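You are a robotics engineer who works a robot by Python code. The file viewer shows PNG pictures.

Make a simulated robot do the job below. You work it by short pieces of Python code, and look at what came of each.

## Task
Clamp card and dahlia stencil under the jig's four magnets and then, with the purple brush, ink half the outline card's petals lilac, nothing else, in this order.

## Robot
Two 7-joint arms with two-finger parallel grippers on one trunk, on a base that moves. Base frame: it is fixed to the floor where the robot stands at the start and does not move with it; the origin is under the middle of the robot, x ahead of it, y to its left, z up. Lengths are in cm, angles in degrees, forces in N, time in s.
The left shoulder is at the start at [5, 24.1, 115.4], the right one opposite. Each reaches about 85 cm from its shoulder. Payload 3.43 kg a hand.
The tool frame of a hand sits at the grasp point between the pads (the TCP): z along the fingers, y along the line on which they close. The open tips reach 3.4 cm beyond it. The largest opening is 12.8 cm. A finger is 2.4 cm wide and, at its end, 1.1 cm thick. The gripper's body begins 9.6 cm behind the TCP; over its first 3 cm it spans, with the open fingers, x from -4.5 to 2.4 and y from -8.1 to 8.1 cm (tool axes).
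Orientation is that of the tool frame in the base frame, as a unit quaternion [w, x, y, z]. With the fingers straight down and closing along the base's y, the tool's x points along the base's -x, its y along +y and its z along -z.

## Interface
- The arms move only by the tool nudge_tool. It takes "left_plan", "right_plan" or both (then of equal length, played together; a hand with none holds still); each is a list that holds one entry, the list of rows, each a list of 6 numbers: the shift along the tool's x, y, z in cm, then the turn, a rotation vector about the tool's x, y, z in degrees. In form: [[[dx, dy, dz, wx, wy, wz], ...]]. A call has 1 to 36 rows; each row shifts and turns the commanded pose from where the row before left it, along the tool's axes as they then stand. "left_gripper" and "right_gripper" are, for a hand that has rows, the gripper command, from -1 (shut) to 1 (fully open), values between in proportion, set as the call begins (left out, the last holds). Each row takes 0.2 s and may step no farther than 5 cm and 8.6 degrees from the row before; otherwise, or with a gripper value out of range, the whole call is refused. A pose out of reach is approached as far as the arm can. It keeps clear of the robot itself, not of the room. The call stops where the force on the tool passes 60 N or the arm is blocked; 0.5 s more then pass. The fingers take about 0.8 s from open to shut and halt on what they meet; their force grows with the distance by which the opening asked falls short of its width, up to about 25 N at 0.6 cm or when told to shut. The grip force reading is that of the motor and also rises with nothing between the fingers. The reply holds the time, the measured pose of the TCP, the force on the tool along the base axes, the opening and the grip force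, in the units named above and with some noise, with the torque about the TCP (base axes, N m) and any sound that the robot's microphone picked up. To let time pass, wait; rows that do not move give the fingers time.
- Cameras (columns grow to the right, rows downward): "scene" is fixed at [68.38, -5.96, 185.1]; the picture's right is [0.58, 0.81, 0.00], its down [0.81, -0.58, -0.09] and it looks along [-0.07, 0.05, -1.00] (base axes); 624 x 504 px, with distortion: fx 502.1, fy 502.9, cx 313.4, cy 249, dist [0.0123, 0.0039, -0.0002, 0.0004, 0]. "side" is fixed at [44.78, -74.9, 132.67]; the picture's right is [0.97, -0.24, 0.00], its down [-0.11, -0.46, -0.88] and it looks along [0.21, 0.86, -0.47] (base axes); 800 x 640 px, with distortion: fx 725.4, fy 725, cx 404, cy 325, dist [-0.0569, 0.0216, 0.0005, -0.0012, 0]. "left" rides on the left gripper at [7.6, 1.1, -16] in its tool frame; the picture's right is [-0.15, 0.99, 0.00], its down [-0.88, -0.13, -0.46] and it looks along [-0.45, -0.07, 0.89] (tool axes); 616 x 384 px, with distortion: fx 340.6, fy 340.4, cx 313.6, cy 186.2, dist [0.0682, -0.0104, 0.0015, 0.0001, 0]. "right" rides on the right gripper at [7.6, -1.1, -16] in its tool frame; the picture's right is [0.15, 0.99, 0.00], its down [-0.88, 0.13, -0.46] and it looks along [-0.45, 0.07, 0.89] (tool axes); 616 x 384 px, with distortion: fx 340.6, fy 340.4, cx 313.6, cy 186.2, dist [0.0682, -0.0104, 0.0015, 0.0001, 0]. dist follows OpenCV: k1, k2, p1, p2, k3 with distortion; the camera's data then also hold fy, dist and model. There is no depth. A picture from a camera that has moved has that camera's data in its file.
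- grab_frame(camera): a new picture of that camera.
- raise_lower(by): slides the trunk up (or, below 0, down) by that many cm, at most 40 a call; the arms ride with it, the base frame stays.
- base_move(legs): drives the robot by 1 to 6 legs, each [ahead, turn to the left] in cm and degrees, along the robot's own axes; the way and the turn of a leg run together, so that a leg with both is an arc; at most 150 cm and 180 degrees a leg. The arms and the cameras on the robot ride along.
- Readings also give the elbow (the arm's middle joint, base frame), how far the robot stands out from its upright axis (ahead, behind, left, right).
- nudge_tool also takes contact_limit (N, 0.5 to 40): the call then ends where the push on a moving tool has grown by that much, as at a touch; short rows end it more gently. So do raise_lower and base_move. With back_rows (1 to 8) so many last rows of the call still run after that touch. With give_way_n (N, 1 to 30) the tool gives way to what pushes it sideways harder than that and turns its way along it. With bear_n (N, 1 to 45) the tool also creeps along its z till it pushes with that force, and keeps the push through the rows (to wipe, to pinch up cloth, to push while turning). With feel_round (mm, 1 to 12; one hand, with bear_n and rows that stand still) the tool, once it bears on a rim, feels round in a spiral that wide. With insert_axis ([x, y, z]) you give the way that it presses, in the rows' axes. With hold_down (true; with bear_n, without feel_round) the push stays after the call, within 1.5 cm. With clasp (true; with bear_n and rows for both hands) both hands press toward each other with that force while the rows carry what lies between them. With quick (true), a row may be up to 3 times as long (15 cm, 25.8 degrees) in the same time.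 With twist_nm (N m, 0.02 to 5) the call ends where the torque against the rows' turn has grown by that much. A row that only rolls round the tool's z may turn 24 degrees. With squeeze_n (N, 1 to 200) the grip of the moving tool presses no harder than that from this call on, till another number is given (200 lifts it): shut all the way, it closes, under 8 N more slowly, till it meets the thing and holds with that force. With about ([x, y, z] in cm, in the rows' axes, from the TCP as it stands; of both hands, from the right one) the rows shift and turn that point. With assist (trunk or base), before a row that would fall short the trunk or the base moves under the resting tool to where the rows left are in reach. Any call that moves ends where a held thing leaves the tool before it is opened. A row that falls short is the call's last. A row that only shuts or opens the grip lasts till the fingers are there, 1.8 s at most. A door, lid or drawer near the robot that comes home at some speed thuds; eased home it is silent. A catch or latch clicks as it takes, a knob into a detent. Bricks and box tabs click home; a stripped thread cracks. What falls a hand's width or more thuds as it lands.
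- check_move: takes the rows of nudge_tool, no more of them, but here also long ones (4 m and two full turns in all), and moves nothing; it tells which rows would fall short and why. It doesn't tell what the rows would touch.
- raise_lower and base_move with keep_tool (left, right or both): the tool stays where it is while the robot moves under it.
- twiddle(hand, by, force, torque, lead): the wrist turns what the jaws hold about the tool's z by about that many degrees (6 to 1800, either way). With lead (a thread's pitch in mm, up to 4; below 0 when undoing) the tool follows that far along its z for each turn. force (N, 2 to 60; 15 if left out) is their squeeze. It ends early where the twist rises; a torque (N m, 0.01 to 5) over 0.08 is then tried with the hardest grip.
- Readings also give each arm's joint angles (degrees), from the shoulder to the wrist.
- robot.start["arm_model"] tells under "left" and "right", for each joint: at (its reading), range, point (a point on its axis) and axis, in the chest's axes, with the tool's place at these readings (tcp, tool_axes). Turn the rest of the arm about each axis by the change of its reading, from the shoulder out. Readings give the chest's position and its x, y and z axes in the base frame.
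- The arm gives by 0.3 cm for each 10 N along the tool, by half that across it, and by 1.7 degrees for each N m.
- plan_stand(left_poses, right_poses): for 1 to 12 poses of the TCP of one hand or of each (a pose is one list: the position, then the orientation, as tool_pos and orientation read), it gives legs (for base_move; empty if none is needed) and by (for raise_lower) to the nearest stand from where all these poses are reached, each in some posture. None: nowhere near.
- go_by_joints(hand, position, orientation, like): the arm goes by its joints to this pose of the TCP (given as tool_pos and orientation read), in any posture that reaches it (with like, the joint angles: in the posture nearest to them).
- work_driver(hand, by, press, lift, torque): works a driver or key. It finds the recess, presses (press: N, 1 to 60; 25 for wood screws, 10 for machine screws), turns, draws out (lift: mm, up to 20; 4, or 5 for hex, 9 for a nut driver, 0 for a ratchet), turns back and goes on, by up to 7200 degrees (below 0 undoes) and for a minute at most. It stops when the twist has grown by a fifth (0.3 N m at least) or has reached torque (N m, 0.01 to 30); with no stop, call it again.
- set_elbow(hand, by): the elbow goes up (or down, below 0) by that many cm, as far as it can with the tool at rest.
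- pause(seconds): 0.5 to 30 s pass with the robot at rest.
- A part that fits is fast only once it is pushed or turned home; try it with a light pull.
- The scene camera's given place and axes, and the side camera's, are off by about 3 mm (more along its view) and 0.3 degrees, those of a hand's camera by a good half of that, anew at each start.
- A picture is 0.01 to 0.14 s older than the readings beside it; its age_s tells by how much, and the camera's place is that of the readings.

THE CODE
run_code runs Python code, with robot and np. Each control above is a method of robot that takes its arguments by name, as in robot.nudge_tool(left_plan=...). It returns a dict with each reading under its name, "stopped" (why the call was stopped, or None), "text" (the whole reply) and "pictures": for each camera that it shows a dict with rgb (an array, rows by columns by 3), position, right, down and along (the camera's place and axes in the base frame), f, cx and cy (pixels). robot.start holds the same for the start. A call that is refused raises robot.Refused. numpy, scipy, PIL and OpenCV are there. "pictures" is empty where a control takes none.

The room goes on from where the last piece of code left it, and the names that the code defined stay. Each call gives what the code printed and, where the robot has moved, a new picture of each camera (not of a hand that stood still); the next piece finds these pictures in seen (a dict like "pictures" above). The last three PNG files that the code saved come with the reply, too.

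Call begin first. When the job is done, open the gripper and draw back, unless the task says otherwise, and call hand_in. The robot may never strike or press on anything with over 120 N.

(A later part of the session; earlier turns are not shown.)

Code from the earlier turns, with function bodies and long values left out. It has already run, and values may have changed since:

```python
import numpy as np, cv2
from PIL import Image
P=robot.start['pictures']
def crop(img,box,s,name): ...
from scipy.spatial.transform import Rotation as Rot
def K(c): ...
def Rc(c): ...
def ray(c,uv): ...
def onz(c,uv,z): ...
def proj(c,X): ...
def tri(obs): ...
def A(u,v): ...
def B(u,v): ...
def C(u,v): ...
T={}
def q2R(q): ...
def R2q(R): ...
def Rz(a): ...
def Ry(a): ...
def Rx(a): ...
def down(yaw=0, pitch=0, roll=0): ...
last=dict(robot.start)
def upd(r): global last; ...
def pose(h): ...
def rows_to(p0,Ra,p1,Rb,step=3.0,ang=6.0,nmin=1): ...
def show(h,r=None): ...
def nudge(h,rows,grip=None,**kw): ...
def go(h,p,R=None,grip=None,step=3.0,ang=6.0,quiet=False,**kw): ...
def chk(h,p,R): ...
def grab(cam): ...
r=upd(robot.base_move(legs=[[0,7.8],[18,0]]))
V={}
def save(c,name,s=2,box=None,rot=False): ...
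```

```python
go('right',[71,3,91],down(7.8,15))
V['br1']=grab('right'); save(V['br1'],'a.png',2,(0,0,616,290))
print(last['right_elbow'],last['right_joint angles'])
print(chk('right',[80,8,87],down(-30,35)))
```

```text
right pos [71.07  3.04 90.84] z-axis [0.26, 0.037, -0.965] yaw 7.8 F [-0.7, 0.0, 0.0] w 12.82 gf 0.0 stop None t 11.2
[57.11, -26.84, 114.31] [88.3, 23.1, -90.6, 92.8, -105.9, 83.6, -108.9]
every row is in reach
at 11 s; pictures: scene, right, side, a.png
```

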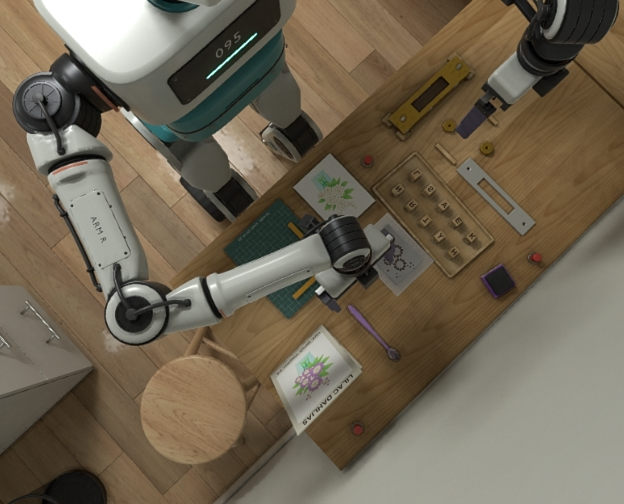

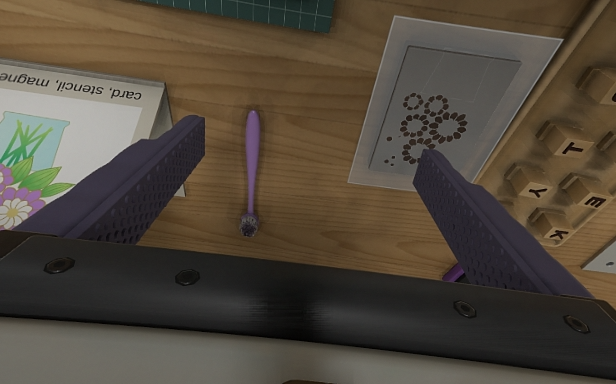

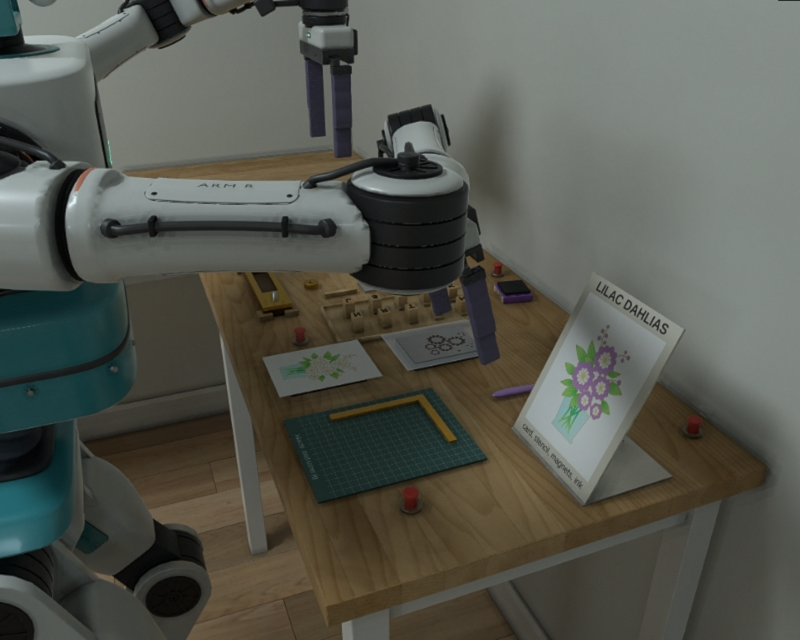

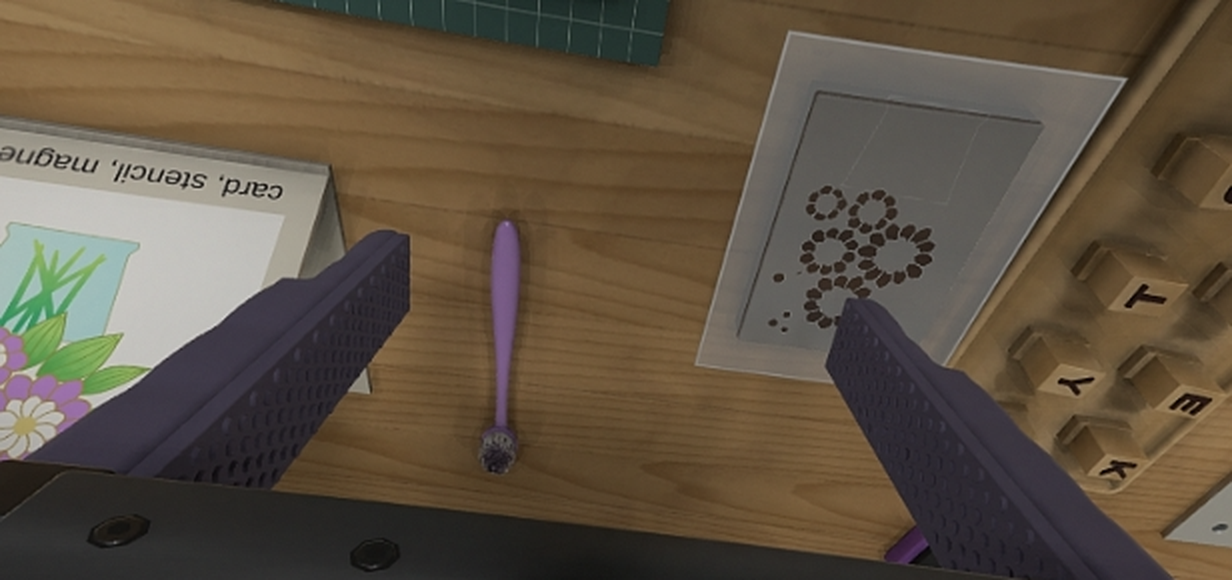

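```python
go('right',[74,10,93],down(-30,25))
print(chk('right',[81,4,88],down(-50,35)))
V['br2']=grab('right'); save(V['br2'],'a.png',2,(0,0,616,290))
print(last['right_elbow'],last['right_joint angles'])
```

```text
right pos [74.02  9.87 93.11] z-axis [0.365, -0.214, -0.906] yaw -30.4 F [0.0, -0.5, -0.7] w 12.82 gf 0.2 stop None t 13.1
every row is in reach
[56.78, -13.47, 115.58] [90.9, -1.2, -92.8, 67.3, -112.0, 95.0, -73.8]
at 13 s; pictures: scene, right, side, a.png
```

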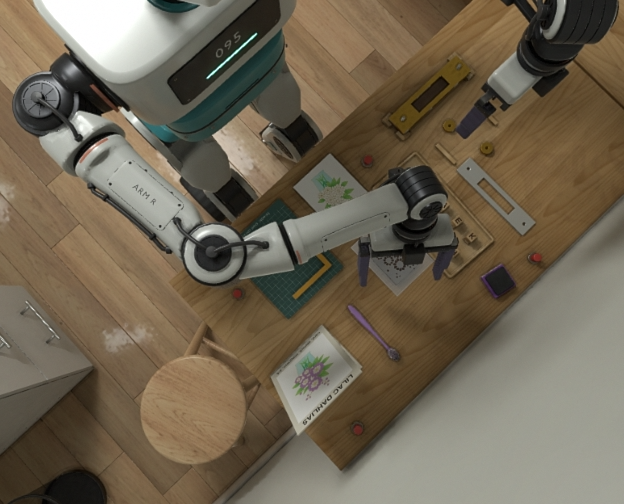

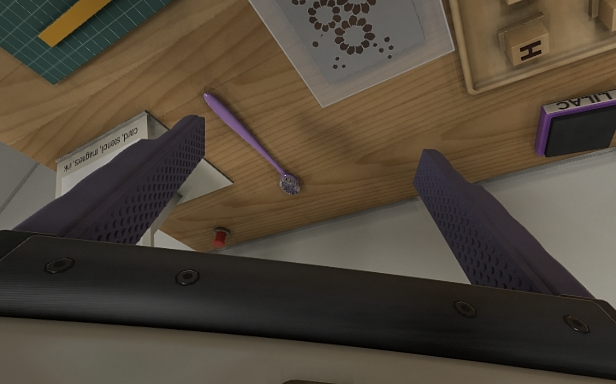

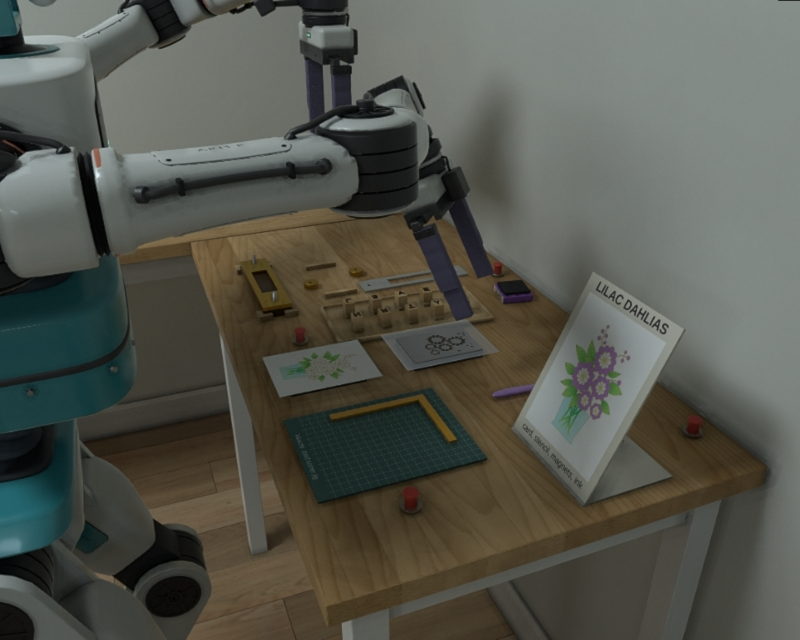

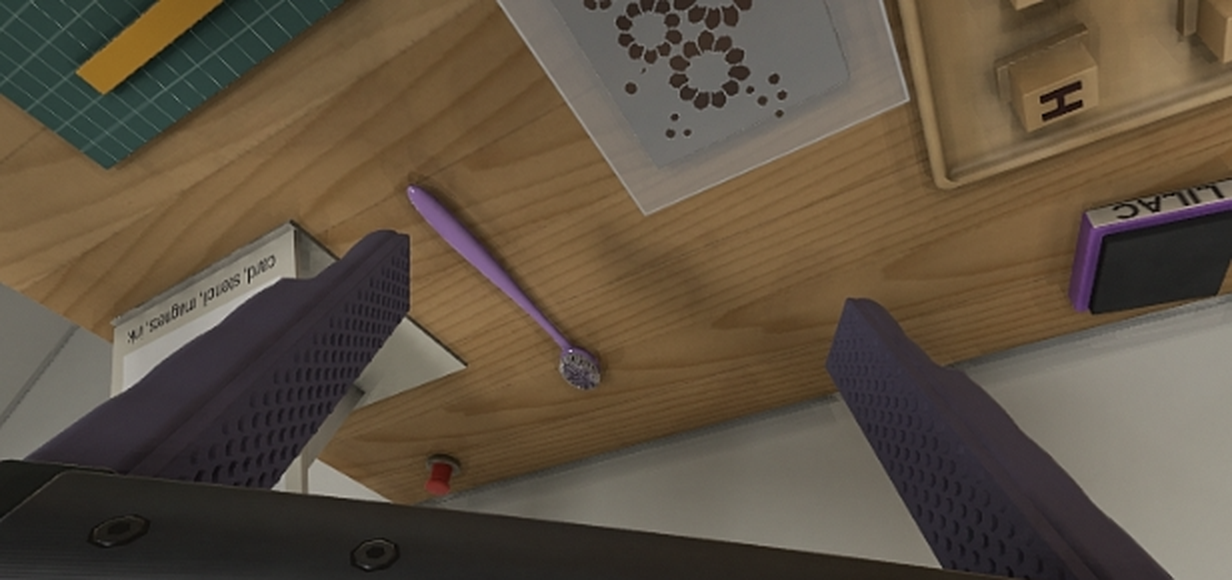

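```python
def H(k,u,v,s=2): return (V[k],((u+.5)/s-.5,(v+.5)/s-.5))
def refine(c,uv,w=3):
    g=cv2.cvtColor(c['rgb'],cv2.COLOR_RGB2GRAY).astype(np.float32)
    p=np.array([[uv]],np.float32)
    cv2.cornerSubPix(g,p,(w,w),(-1,-1),(3,30,0.01)); return p[0,0]
pts={
'card FR':[H('card1',456,337),H('card2',462,446),H('jig1',889,342)],
'card FL':[H('card1',723,370),H('card2',704,473),H('jig1',1151,374),H('st1',811,11)],
'st NR':[H('card1',454,416),H('st1',477,80),H('br1',789,31)],
'st NL':[H('card1',705,445),H('st1',780,129),H('br1',1128,78),H('jig1',1106,450)],
'st FR':[H('st1',461,424),H('br1',696,364),H('br2',645,215)],
'st FL':[H('st1',701,453),H('br2',909,100)],
'mat FL':[H('jig1',752,430),H('card1',372,430),H('st1',376,115),H('br1',658,66)],
'L end1 in':[H('jig1',778,62),H('card1',269,58),H('card2',298,219)],
'L end1 out':[H('jig1',808,65),H('card1',301,62),H('card2',328,221)],
'L out':[H('jig1',727,391),H('card2',342,491),H('st1',320,46)],
'L end2 out':[H('jig1',479,358),H('card1',49,361),H('br2',103,95)],
'brush end':[H('br1',506,221),H('br2',409,186),H('st1',250,268)],
'brush head':[H('br1',497,456),H('br2',581,372)],
'mag2 top':[H('card1',901,207),(P['scene'],A(505,120)[1])],
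}
for k,o in pts.items():
    T[k],e=tri(o);print(k,T[k],e)
for k,uv in [('NR',(472,105)),('NL',(781,151)),('FL',(704,473)),('FR',(462,446))]:
    print(k,onz(*H('card2',*uv),81.1))
```

```text
card FR [60.98  5.65 82.  ] [0.04, 0.14, 0.17]
card FL [59.72 16.11 81.52] [0.05, 0.05, 0.09, 0.08]
st NR [64.79  6.1  81.49] [0.02, 0.07, 0.08]
st NL [63.28 16.56 81.56] [0.04, 0.11, 0.06, 0.06]
st FR [78.45  8.03 81.39] [0.13, 0.09, 0.05]
st FL [77.24 18.53 81.05] [0.03, 0.03]
mat FL [67.1   2.71 80.57] [0.04, 0.04, 0.06, 0.04]
L end1 in [53.25 -1.86 81.  ] [0.02, 0.01, 0.03]
L end1 out [53.06 -0.86 80.95] [0.03, 0.03, 0.04]
L out [65.39  0.83 81.04] [0.06, 0.08, 0.05]
L end2 out [66.86 -9.35 80.95] [0.03, 0.1, 0.07]
brush end [74.35 -1.3  80.39] [0.02, 0.05, 0.07]
brush head [87.81  0.5  80.94] [0.06, 0.06]
mag2 top [52.08 20.04 80.69] [0.24, 0.24]
NR [47.54  3.57 81.1 ]
NL [46.05 14.29 81.1 ]
FL [59.96 16.2  81.1 ]
FR [61.48  5.52 81.1 ]
at 13 s; pictures: none, as the robot has not moved
```

```python
go('right',[64,0,93],down(7.8))
go('right',[57,-8,86],down(7.8),grip=-1)
Z=[[0,0,0,0,0,0]]
for i in range(4):
    nudge('right',Z); show('right')
def fine(h,p,R,n=3,tol=0.06,**kw):
    for i in range(n):
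        p0,Ra=pose(h)
        e=np.linalg.norm(np.array(p)-p0); a=np.degrees(np.linalg.norm(Rot.from_matrix(Ra.T@R).as_rotvec()))
        if e<tol and a<0.25: break
        r=go(h,p,R,quiet=True,**kw)
        if r['stopped']: break
    show(h)
fine('right',[57,-8,85],down(7.8))
def touch(h,d,dist,lim=2.0,step=0.1,**kw):
    p0,Ra=pose(h); d=np.array(d,float); d/=np.linalg.norm(d)
    n=int(np.ceil(dist/step)); v=Ra.T@d*dist/n
    rows=[[*map(float,v),0,0,0]]*n
    while rows:
        r=nudge(h,rows[:36],contact_limit=lim,**kw); rows=rows[36:]
        if r['stopped']: break
    show(h); return r
r=touch('right',[0,0,-1],2.0); print(r['text'])
```

```text
right pos [64.1   0.02 93.04] z-axis [0.006, 0.002, -1.0] yaw 8.0 F [1.1, 0.5, 0.5] w 12.82 gf 0.0 stop None t 15.2
right pos [56.95 -7.99 85.87] z-axis [-0.002, -0.002, -1.0] yaw 8.1 F [-1.0, -0.5, -0.4] w 0.0 gf 19.3 stop None t 16.6
right pos [56.94 -8.   85.86] z-axis [-0.004, -0.002, -1.0] yaw 8.1 F [0.3, 0.9, -0.6] w 0.0 gf 19.4 stop None t 16.8
right pos [56.96 -7.99 85.88] z-axis [-0.006, -0.002, -1.0] yaw 8.1 F [0.2, -0.9, 0.0] w 0.0 gf 19.2 stop None t 17.1
right pos [56.97 -7.98 85.89] z-axis [-0.004, -0.002, -1.0] yaw 8.1 F [-0.6, -0.3, -0.7] w 0.0 gf 20.0 stop None t 17.4
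right pos [56.97 -7.98 85.89] z-axis [-0.004, -0.002, -1.0] yaw 8.1 F [0.0, 0.5, -0.4] w 0.0 gf 19.1 stop None t 17.7
right pos [56.9  -7.86 85.02] z-axis [0.002, 0.004, -1.0] yaw 7.6 F [0.0, 0.9, -0.7] w 0.0 gf 20.1 stop None t 19.0
right pos [56.91 -7.77 83.91] z-axis [0.002, 0.004, -1.0] yaw 7.6 F [0.1, -0.4, 0.0] w 0.0 gf 19.2 stop stopped in row 15 (right hand): the force on the tool changed by as much as was asked; the commanded pose now lies on the row's line, as far along as the tool got t 22.4
time_s: 22.4
left_tool_pos: [60.03, 36.21, 108.13]
left_orientation: [-0.001, -0.067, 0.998, 0.001]
left_force: [-0.2, -0.1, -0.5]
left_ft_torque: [0.0, -0.01, -0.01]
left_gripper_width: 12.79
left_finger_force: 0.0
left_joint angles: [111.5, 49.9, -89.7, 93.3, -74.9, 105.9, -135.0]
left_elbow: [35.99, 51.91, 123.25]
right_tool_pos: [56.91, -7.77, 83.91]
right_orientation: [0.001, -0.066, 0.998, 0.002]
right_force: [0.1, -0.4, 0.0]
right_ft_torque: [0.02, -0.01, -0.01]
right_gripper_width: 0.0
right_finger_force: 19.2
right_joint angles: [77.0, 44.3, -90.5, 119.7, -102.9, 86.1, -103.7]
right_elbow: [51.83, -37.41, 109.87]
right joints allow a turn about the tool's z of: [280.0, -70.0]
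trunk travel left (down, up): [-32.3, 7.8]
robot x, y, heading: [18.14, 2.36, 8.2]
stands out: [51.3, 28.0, 52.8, 50.2]
chest position: [17.87, 2.49, 115.22]
chest axes: [[0.9901, 0.1401, 0.0001], [-0.1401, 0.9901, 0.0], [-0.0001, 0.0, 1.0]]
stopped in row 15 (right hand): the force on the tool changed by as much as was asked; the commanded pose now lies on the row's line, as far along as the tool got
at 22 s; pictures: scene, right, side
```

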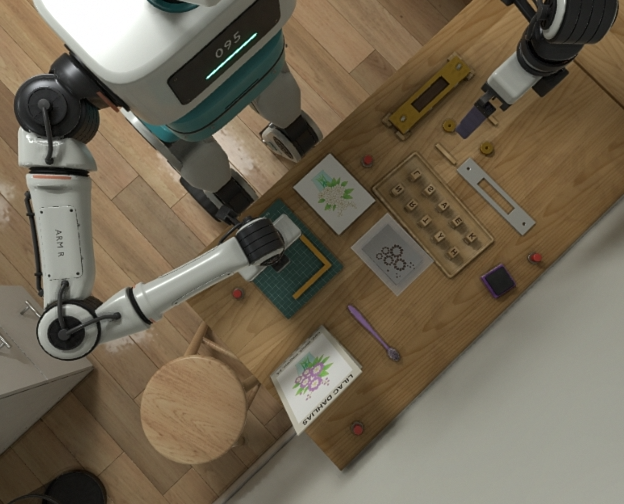

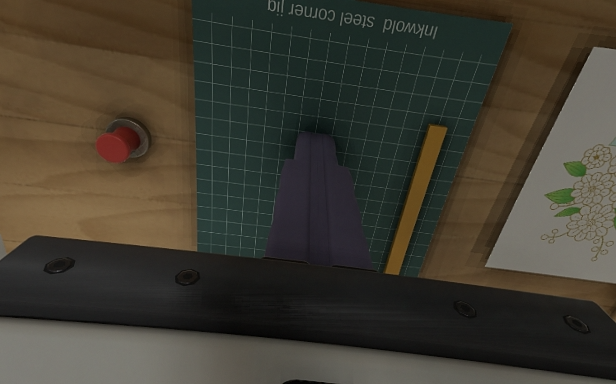

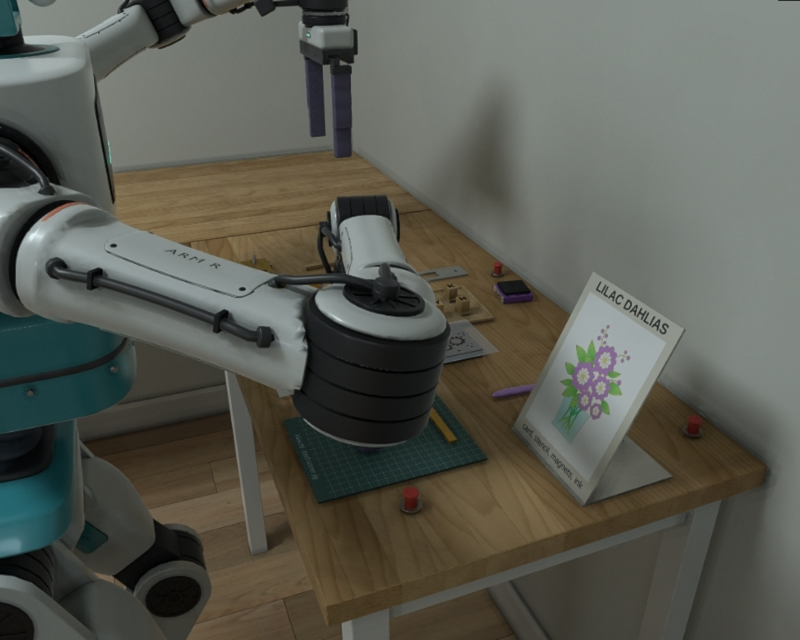

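```python
def fmean(h):
    r=upd(robot.pause(seconds=0.6)); return np.array(r[h+'_force'])
r=touch('right',[0,0,-1],0.6,lim=4); print(fmean('right'))
go('right',[57,-7.8,86],down(7.8))
go('right',[59,-0.6,86],down(7.8))
fine('right',[59,-0.6,85],down(7.8))
r=touch('right',[0,0,-1],1.2,lim=3); print(fmean('right'))
go('right',[59,-0.6,87],down(7.8))
go('right',[53.7,9.9,87],down(7.8))
fine('right',[53.7,9.9,85.6],down(7.8))
r=touch('right',[0,0,-1],1.2,lim=2.5); print(fmean('right'))
go('right',[53.7,9.9,87],down(7.8))
```

```text
right pos [56.88 -7.8  83.91] z-axis [0.002, 0.004, -1.0] yaw 7.6 F [-0.5, -0.8, 0.5] w 0.0 gf 19.4 stop stopped in row 4 (right hand): the force on the tool changed by as much as was asked; the commanded pose now lies on the row's line, as far along as the tool got t 23.7
[-0.2 -0.6 -0.5]
right pos [57.03 -7.99 85.99] z-axis [-0.002, -0.002, -1.0] yaw 8.1 F [0.1, -0.4, 0.0] w 0.0 gf 19.9 stop None t 24.9
right pos [58.87 -0.58 86.  ] z-axis [0.0, -0.002, -1.0] yaw 7.5 F [-0.6, -0.6, -0.7] w 0.0 gf 19.5 stop None t 25.9
right pos [59.02 -0.52 85.04] z-axis [0.0, 0.0, -1.0] yaw 7.6 F [0.4, -0.2, -0.1] w 0.0 gf 19.6 stop None t 27.6
right pos [58.9  -0.54 84.36] z-axis [0.0, 0.0, -1.0] yaw 7.7 F [0.2, 0.3, -0.3] w 0.0 gf 19.8 stop stopped in row 10 (right hand): the force on the tool changed by as much as was asked; the commanded pose now lies on the row's line, as far along as the tool got t 30.1
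[-0.8  0.  -0.4]
right pos [59.16 -0.5  86.9 ] z-axis [0.0, 0.0, -1.0] yaw 7.7 F [0.2, -0.8, -0.4] w 0.0 gf 19.7 stop None t 31.4
right pos [53.66  9.6  86.94] z-axis [0.0, -0.002, -1.0] yaw 7.5 F [0.5, -0.8, 0.0] w 0.0 gf 19.6 stop None t 32.6
right pos [53.67  9.86 85.48] z-axis [0.003, 0.008, -1.0] yaw 7.6 F [0.3, -0.2, -0.2] w 0.0 gf 19.6 stop None t 34.6
right pos [53.65 10.05 84.9 ] z-axis [0.002, 0.004, -1.0] yaw 7.7 F [-0.4, -0.2, -0.1] w 0.0 gf 19.9 stop stopped in row 9 (right hand): the force on the tool changed by as much as was asked; the commanded pose now lies on the row's line, as far along as the tool got t 36.8
[0.4 0.6 0. ]
right pos [53.7   9.79 87.08] z-axis [0.002, 0.006, -1.0] yaw 7.7 F [-0.1, 0.2, 0.1] w 0.0 gf 20.4 stop None t 38.0
at 38 s; pictures: scene, right, side
```

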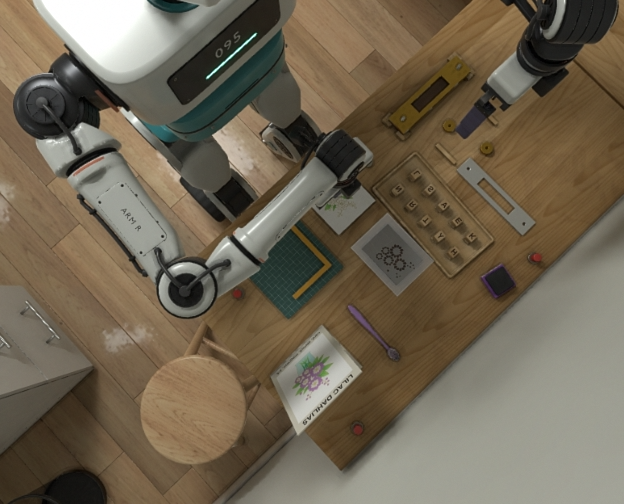

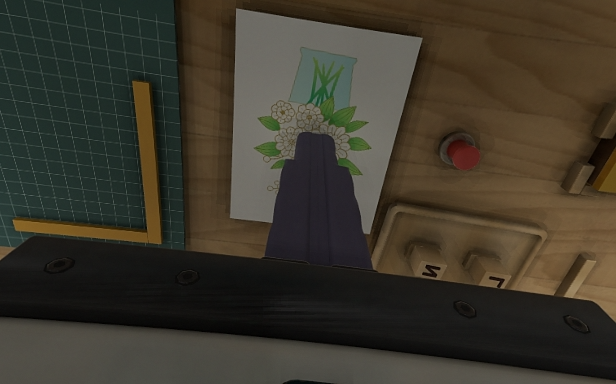

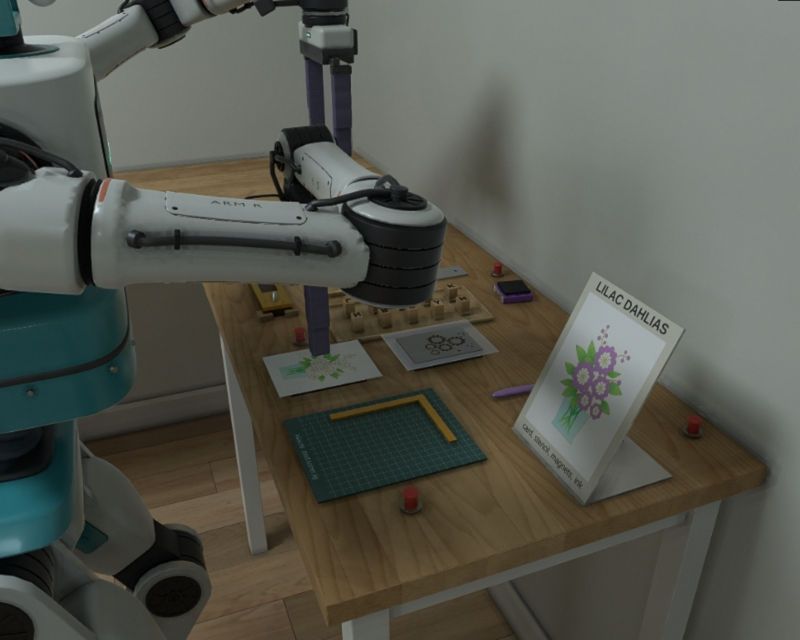

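```python
YAW=7.8
U=Rz(YAW)[:,0];W=Rz(YAW)[:,1]
def t2b(u,v,z): return U*u+W*v+np.array([0,0,z])
def b2t(p): return np.array([p@U,p@W,p[2]])
def rect(c,u0,u1,v0,v1,z,s=40,gain=1.0):
    # image: up = +u, left = +v
    us=u1-(np.arange(int((u1-u0)*s))+.5)/s; vs=v1-(np.arange(int((v1-v0)*s))+.5)/s
    UU,VV=np.meshgrid(us,vs,indexing='ij')
    X=UU[...,None]*U+VV[...,None]*W+np.array([0,0,z])
    p=proj(c,X.reshape(-1,3)).reshape(UU.shape+(2,)).astype(np.float32)
    im=cv2.remap(c['rgb'],p[...,0],p[...,1],cv2.INTER_CUBIC)
    return np.clip(im.astype(float)*gain,0,255).astype(np.uint8)
def grid(im,u0,u1,v0,v1,s=40,d=1):
    im=im.copy()
    for u in np.arange(np.ceil(u0),u1,d):
        y=int((u1-u)*s); cv2.line(im,(0,y),(10,y),(255,255,0),1); cv2.putText(im,'%d'%u,(12,y+4),0,0.4,(255,255,0),1)
    for v in np.arange(np.ceil(v0),v1,d):
        x=int((v1-v)*s); cv2.line(im,(x,0),(x,10),(255,255,0),1); cv2.putText(im,'%d'%v,(x-8,22),0,0.4,(255,255,0),1)
    return im
for k,uv in [('NR',(472,105)),('NL',(781,151)),('FL',(704,473)),('FR',(462,446))]:
    print('card',k,b2t(onz(*H('card2',*uv),81.5)))
for k,uv in [('FL',(723,370)),('FR',(456,337))]:
    print('card1',k,b2t(onz(*H('card1',*uv),81.5)))
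for k,uv in [('NR',(477,80)),('NL',(780,129)),('FL',(701,453)),('FR',(461,424))]:
    print('st',k,b2t(onz(*H('st1',*uv),81.5)))
for k,uv in [('e1 in',(778,62)),('e1 out',(808,65)),('out',(727,391)),('in',(709,369)),('e2 out',(479,358)),('e2 in',(479,338))]:
    print('L',k,b2t(onz(*H('jig1',*uv),80.96)))
go('right',t2b(54.5,2.5,87),down(YAW),grip=1)
V['card3']=grab('right')
b=(45,64,-6,11)
Image.fromarray(grid(rect(V['card3'],*b,81.5,gain=1.6),*b)).save('a.png')
b=(50,68,-21,-5)
Image.fromarray(grid(rect(V['jig1'],*b,80.96,gain=1.6),*b)).save('b.png')
```

```text
card NR [47.53 -2.84 81.5 ]
card NL [47.5   7.81 81.5 ]
card FL [61.33  7.81 81.5 ]
card FR [61.38 -2.8  81.5 ]
card1 FL [61.32  7.83 81.5 ]
card1 FR [61.39 -2.79 81.5 ]
st NR [65.08 -2.76 81.5 ]
st NL [65.05  7.8  81.5 ]
st FL [78.79  7.78 81.5 ]
st FR [78.86 -2.78 81.5 ]
L e1 in [52.53 -9.05 80.96]
L e1 out [52.48 -8.04 80.96]
L out [64.94 -7.97 80.96]
L in [64.04 -8.92 80.96]
L e2 out [ 64.98 -18.3   80.96]
L e2 in [ 64.08 -18.35  80.96]
right pos [53.67  9.99 86.9 ] z-axis [-0.006, -0.006, -1.0] yaw 8.1 F [0.3, -0.2, 0.5] w 12.8 gf 0.0 stop None t 39.2
at 39 s; pictures: scene, right, side, a.png, b.png
```

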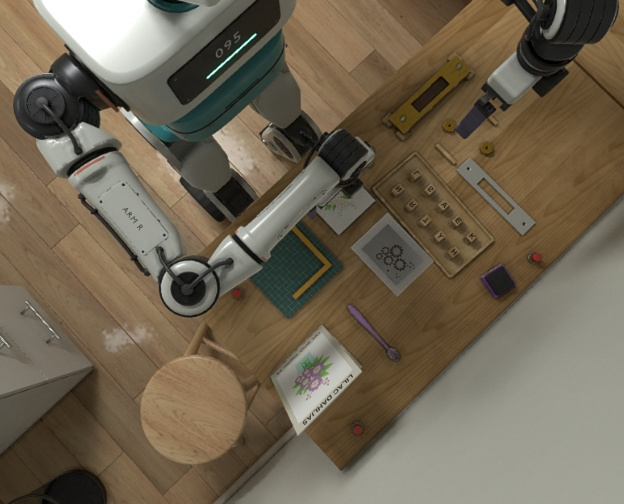

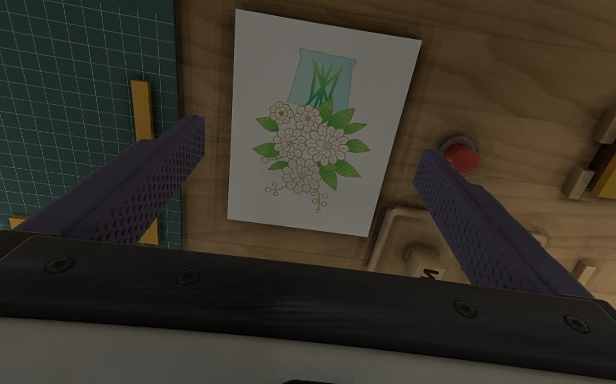

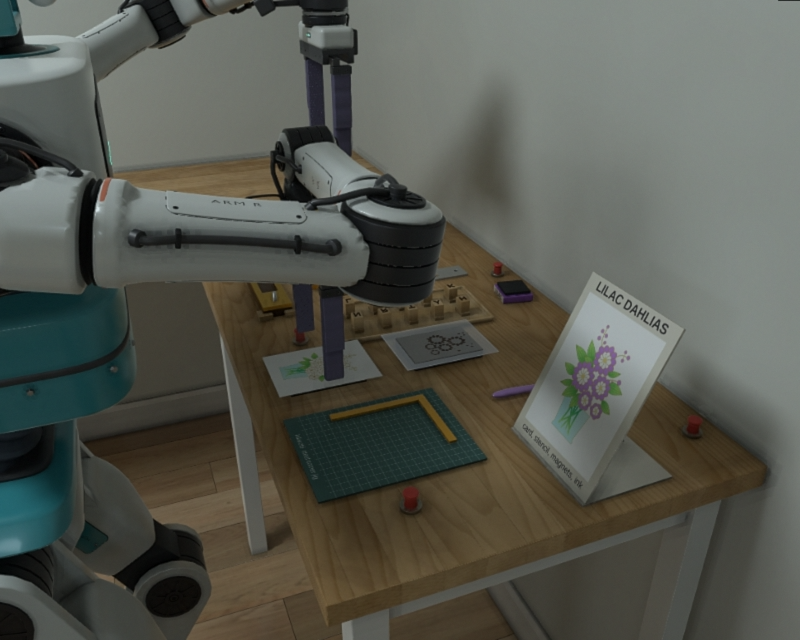

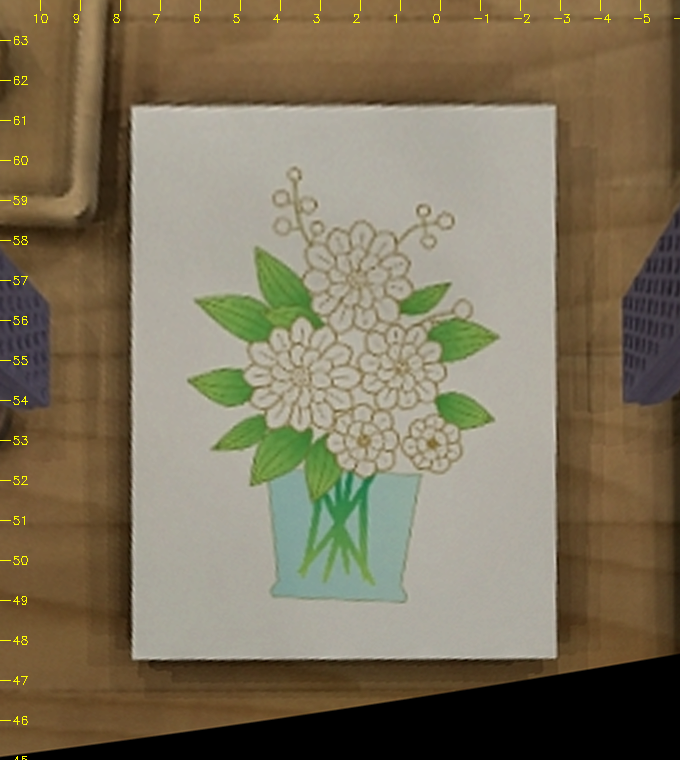

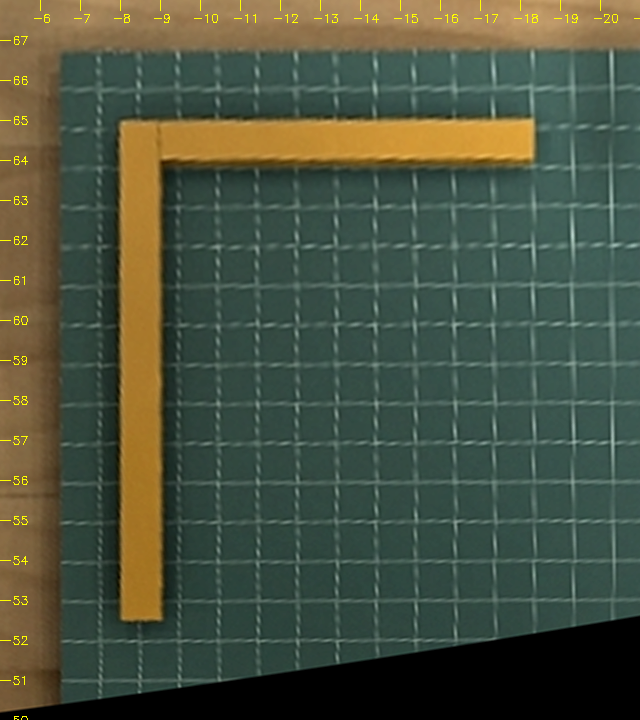

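```python
def g4(w): return float(np.clip(w/6.4-1,-1,1))
def st(h):
    p,R=pose(h); print('  table coords',b2t(p))
go('right',t2b(54.45,2.45,85.6),down(YAW),grip=g4(12.0))
fine('right',t2b(54.45,2.45,85.3),down(YAW))
fine('right',t2b(54.45,2.45,84.55),down(YAW),contact_limit=4);st('right')
V['g1']=grab('right'); save(V['g1'],'a.png',2,(0,0,616,290))
```

```text
right pos [53.68  9.73 85.56] z-axis [0.002, 0.002, -1.0] yaw 7.8 F [1.1, 0.4, -0.1] w 11.98 gf 0.0 stop None t 39.9
right pos [53.77  9.86 85.43] z-axis [-0.006, -0.004, -1.0] yaw 7.8 F [-0.2, 0.2, 0.7] w 11.98 gf 0.1 stop None t 41.5
right pos [53.59  9.77 84.66] z-axis [-0.0, 0.002, -1.0] yaw 7.7 F [-0.9, 0.1, -0.5] w 11.98 gf 0.1 stop None t 43.6
  table coords [54.42  2.41 84.66]
at 44 s; pictures: scene, right, side, a.png
```

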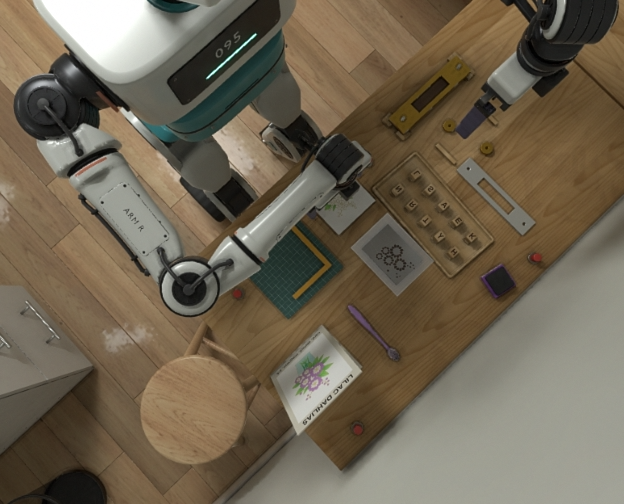

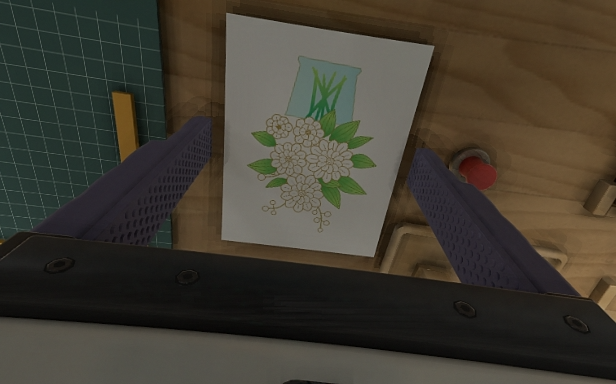

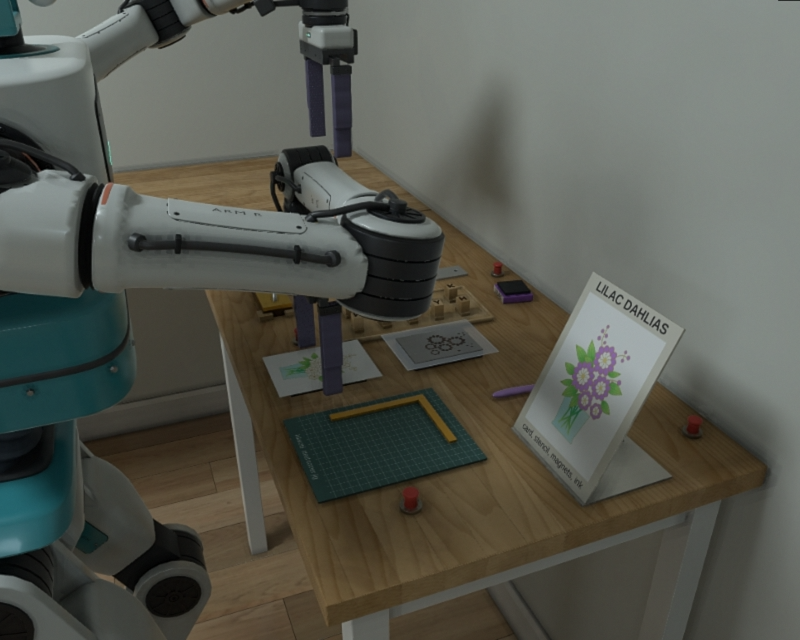

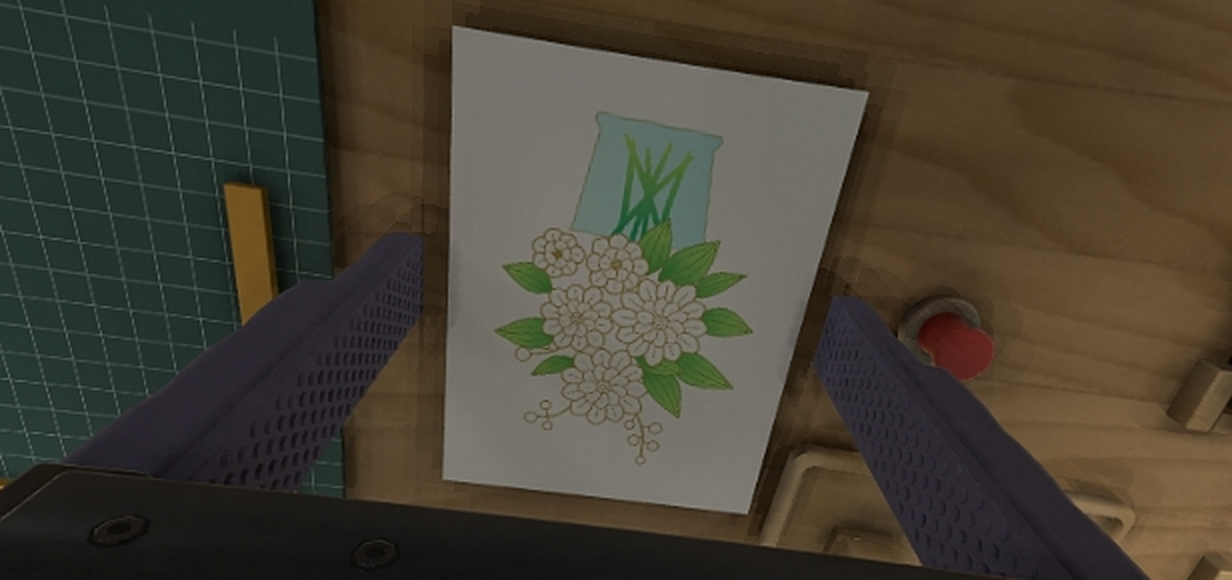

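```python
def rel(h,d,grip=None,n=None,step=1.0,**kw):
    p0,Ra=pose(h); d=np.array(d,float)
    if n is None: n=max(1,int(np.ceil(np.linalg.norm(d)/step)))
    v=Ra.T@d/n
    r=nudge(h,[[*map(float,v),0,0,0]]*n,grip,**kw); show(h); return r
def fine(h,p,R,n=4,tol=0.07,**kw):
    p=np.array(p,float)
    for i in range(n):
        p0,Ra=pose(h)
        rv=Rot.from_matrix(Ra.T@R).as_rotvec()
        e=np.linalg.norm(p-p0); a=np.degrees(np.linalg.norm(rv))
        if e<tol and a<0.3: break
        g=1.0 if e>0.5 else 0.55
        ga=1.0 if a>1.5 else 0.5
        r=go(h,p0+(p-p0)*g,Ra@Rot.from_rotvec(rv*ga).as_matrix(),quiet=True,**kw)
        if r['stopped']: break
    show(h); st(h)
rel('right',[0,0,-0.1])
r=nudge('right',Z*5,grip=-1,squeeze_n=2.5); show('right')
r=nudge('right',Z*3); show('right')
V['g2']=grab('right'); save(V['g2'],'a.png',2,(0,0,616,290))
```

```text
right pos [53.47  9.81 84.55] z-axis [0.002, 0.0, -1.0] yaw 7.7 F [0.1, -0.3, -0.2] w 11.98 gf 0.1 stop None t 44.2
right pos [53.47  9.82 84.54] z-axis [0.002, 0.0, -1.0] yaw 7.7 F [-0.5, 0.0, 1.0] w 10.79 gf 1.8 stop None t 46.8
right pos [53.47  9.82 84.54] z-axis [0.002, 0.0, -1.0] yaw 7.7 F [0.2, 0.0, -0.8] w 10.79 gf 0.9 stop None t 47.5
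at 48 s; pictures: scene, right, side, a.png
```

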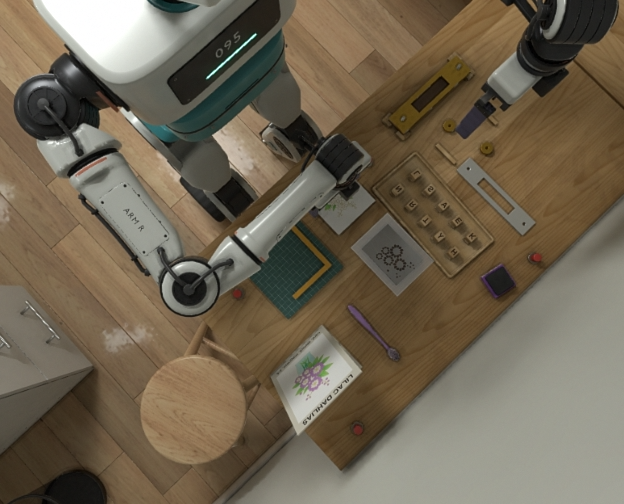

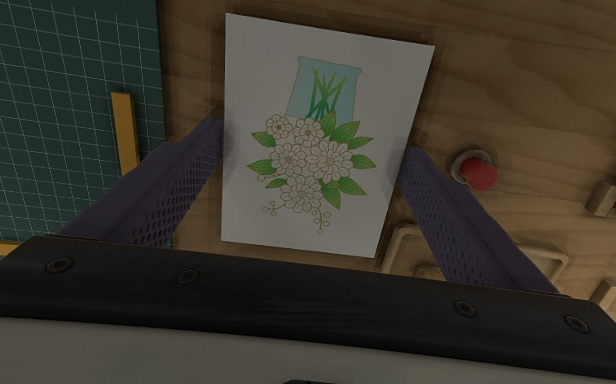

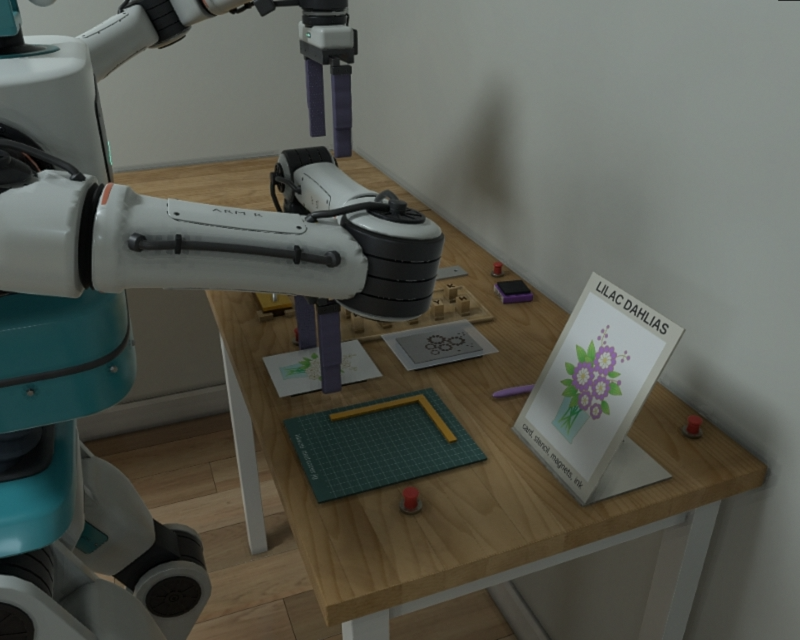

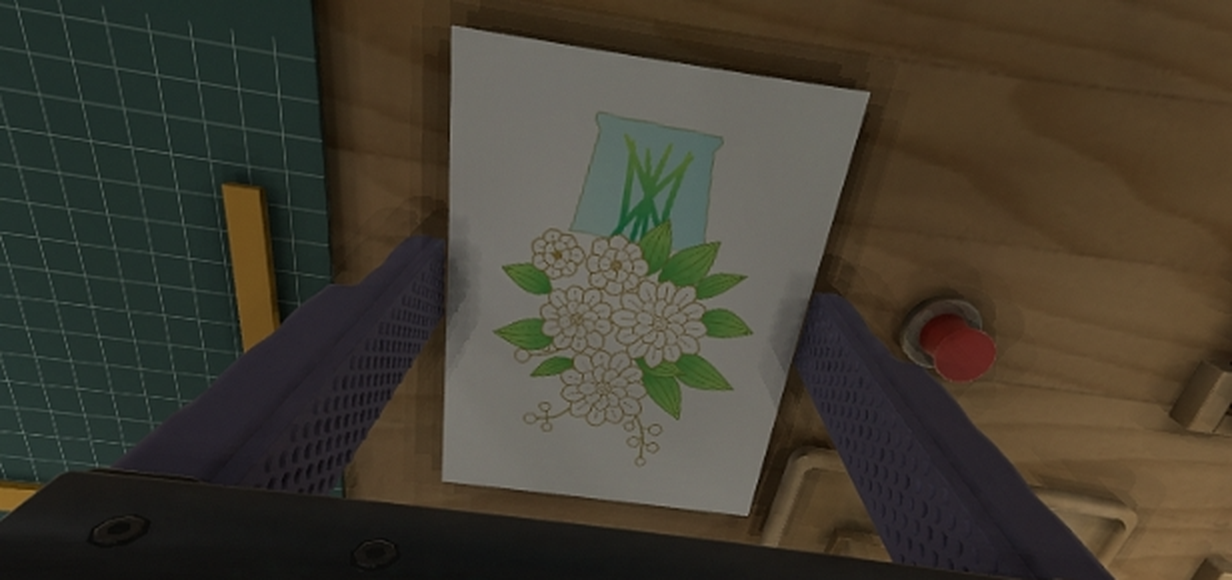

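```python
rel('right',[0,0,1.5],step=0.3)
V['g3']=grab('right'); save(V['g3'],'a.png',2,(0,0,616,290))
```

```text
right pos [53.62  9.92 86.14] z-axis [0.002, 0.0, -1.0] yaw 7.7 F [0.3, -1.2, 0.5] w 10.11 gf 2.6 stop None t 49.3
at 49 s; pictures: scene, right, side, a.png
```

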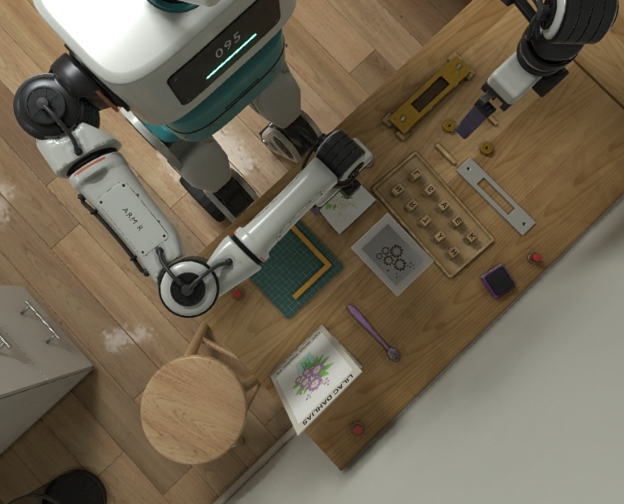

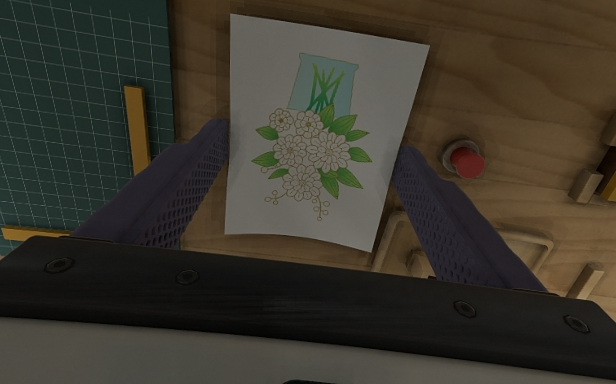

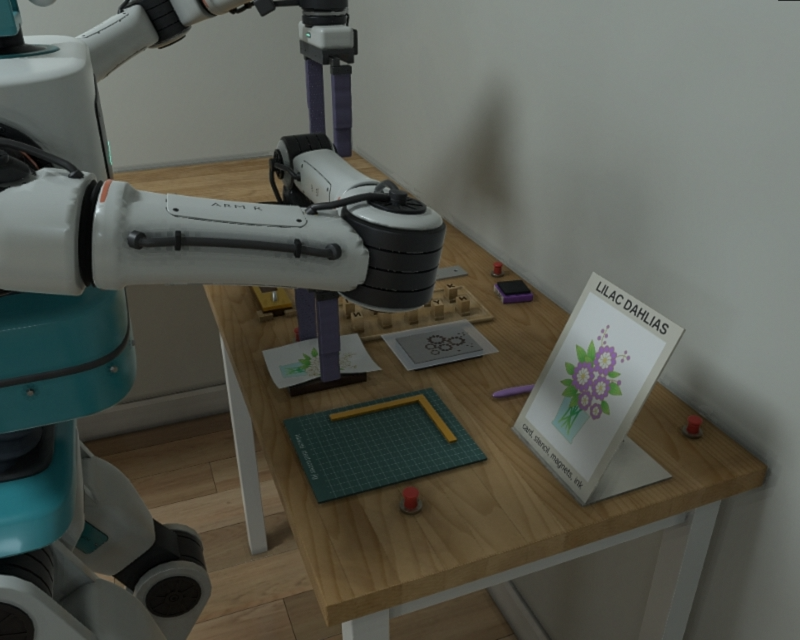

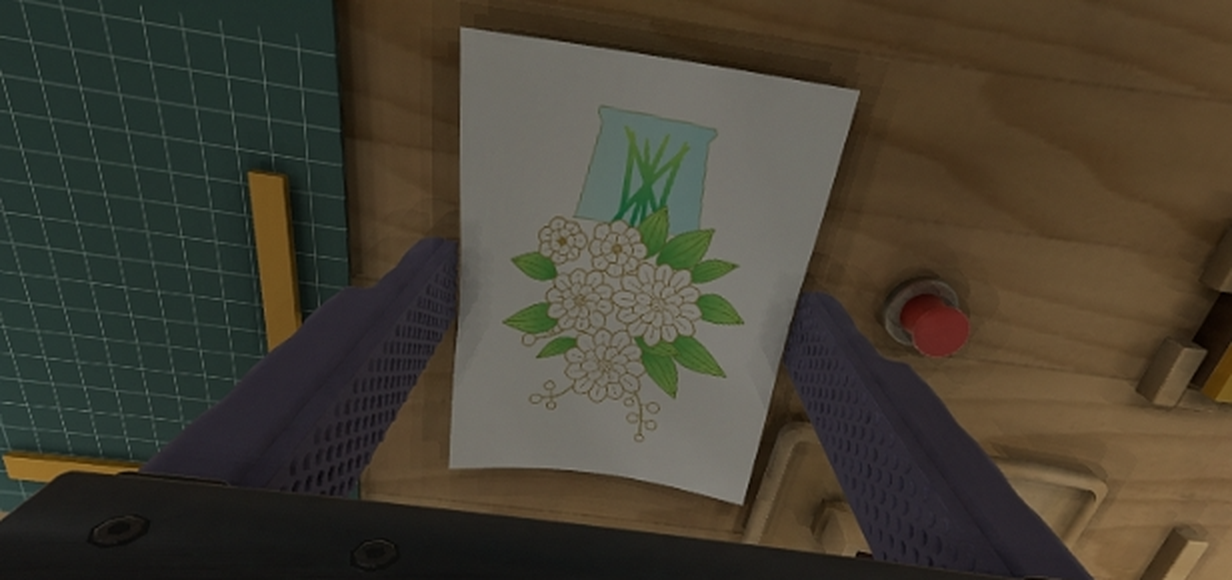

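```python
r=nudge('right',Z*4,grip=g4(10.5)); show('right')
V['g4']=grab('right'); save(V['g4'],'a.png',2,(0,0,616,290))
s=grab('side'); save(s,'b.png',5,(240,320,420,420))
```

```text
right pos [53.65  9.89 86.  ] z-axis [0.002, 0.0, -1.0] yaw 7.7 F [0.0, 0.5, 0.4] w 10.56 gf 1.4 stop None t 50.5
at 51 s; pictures: scene, right, side, a.png, b.png
```

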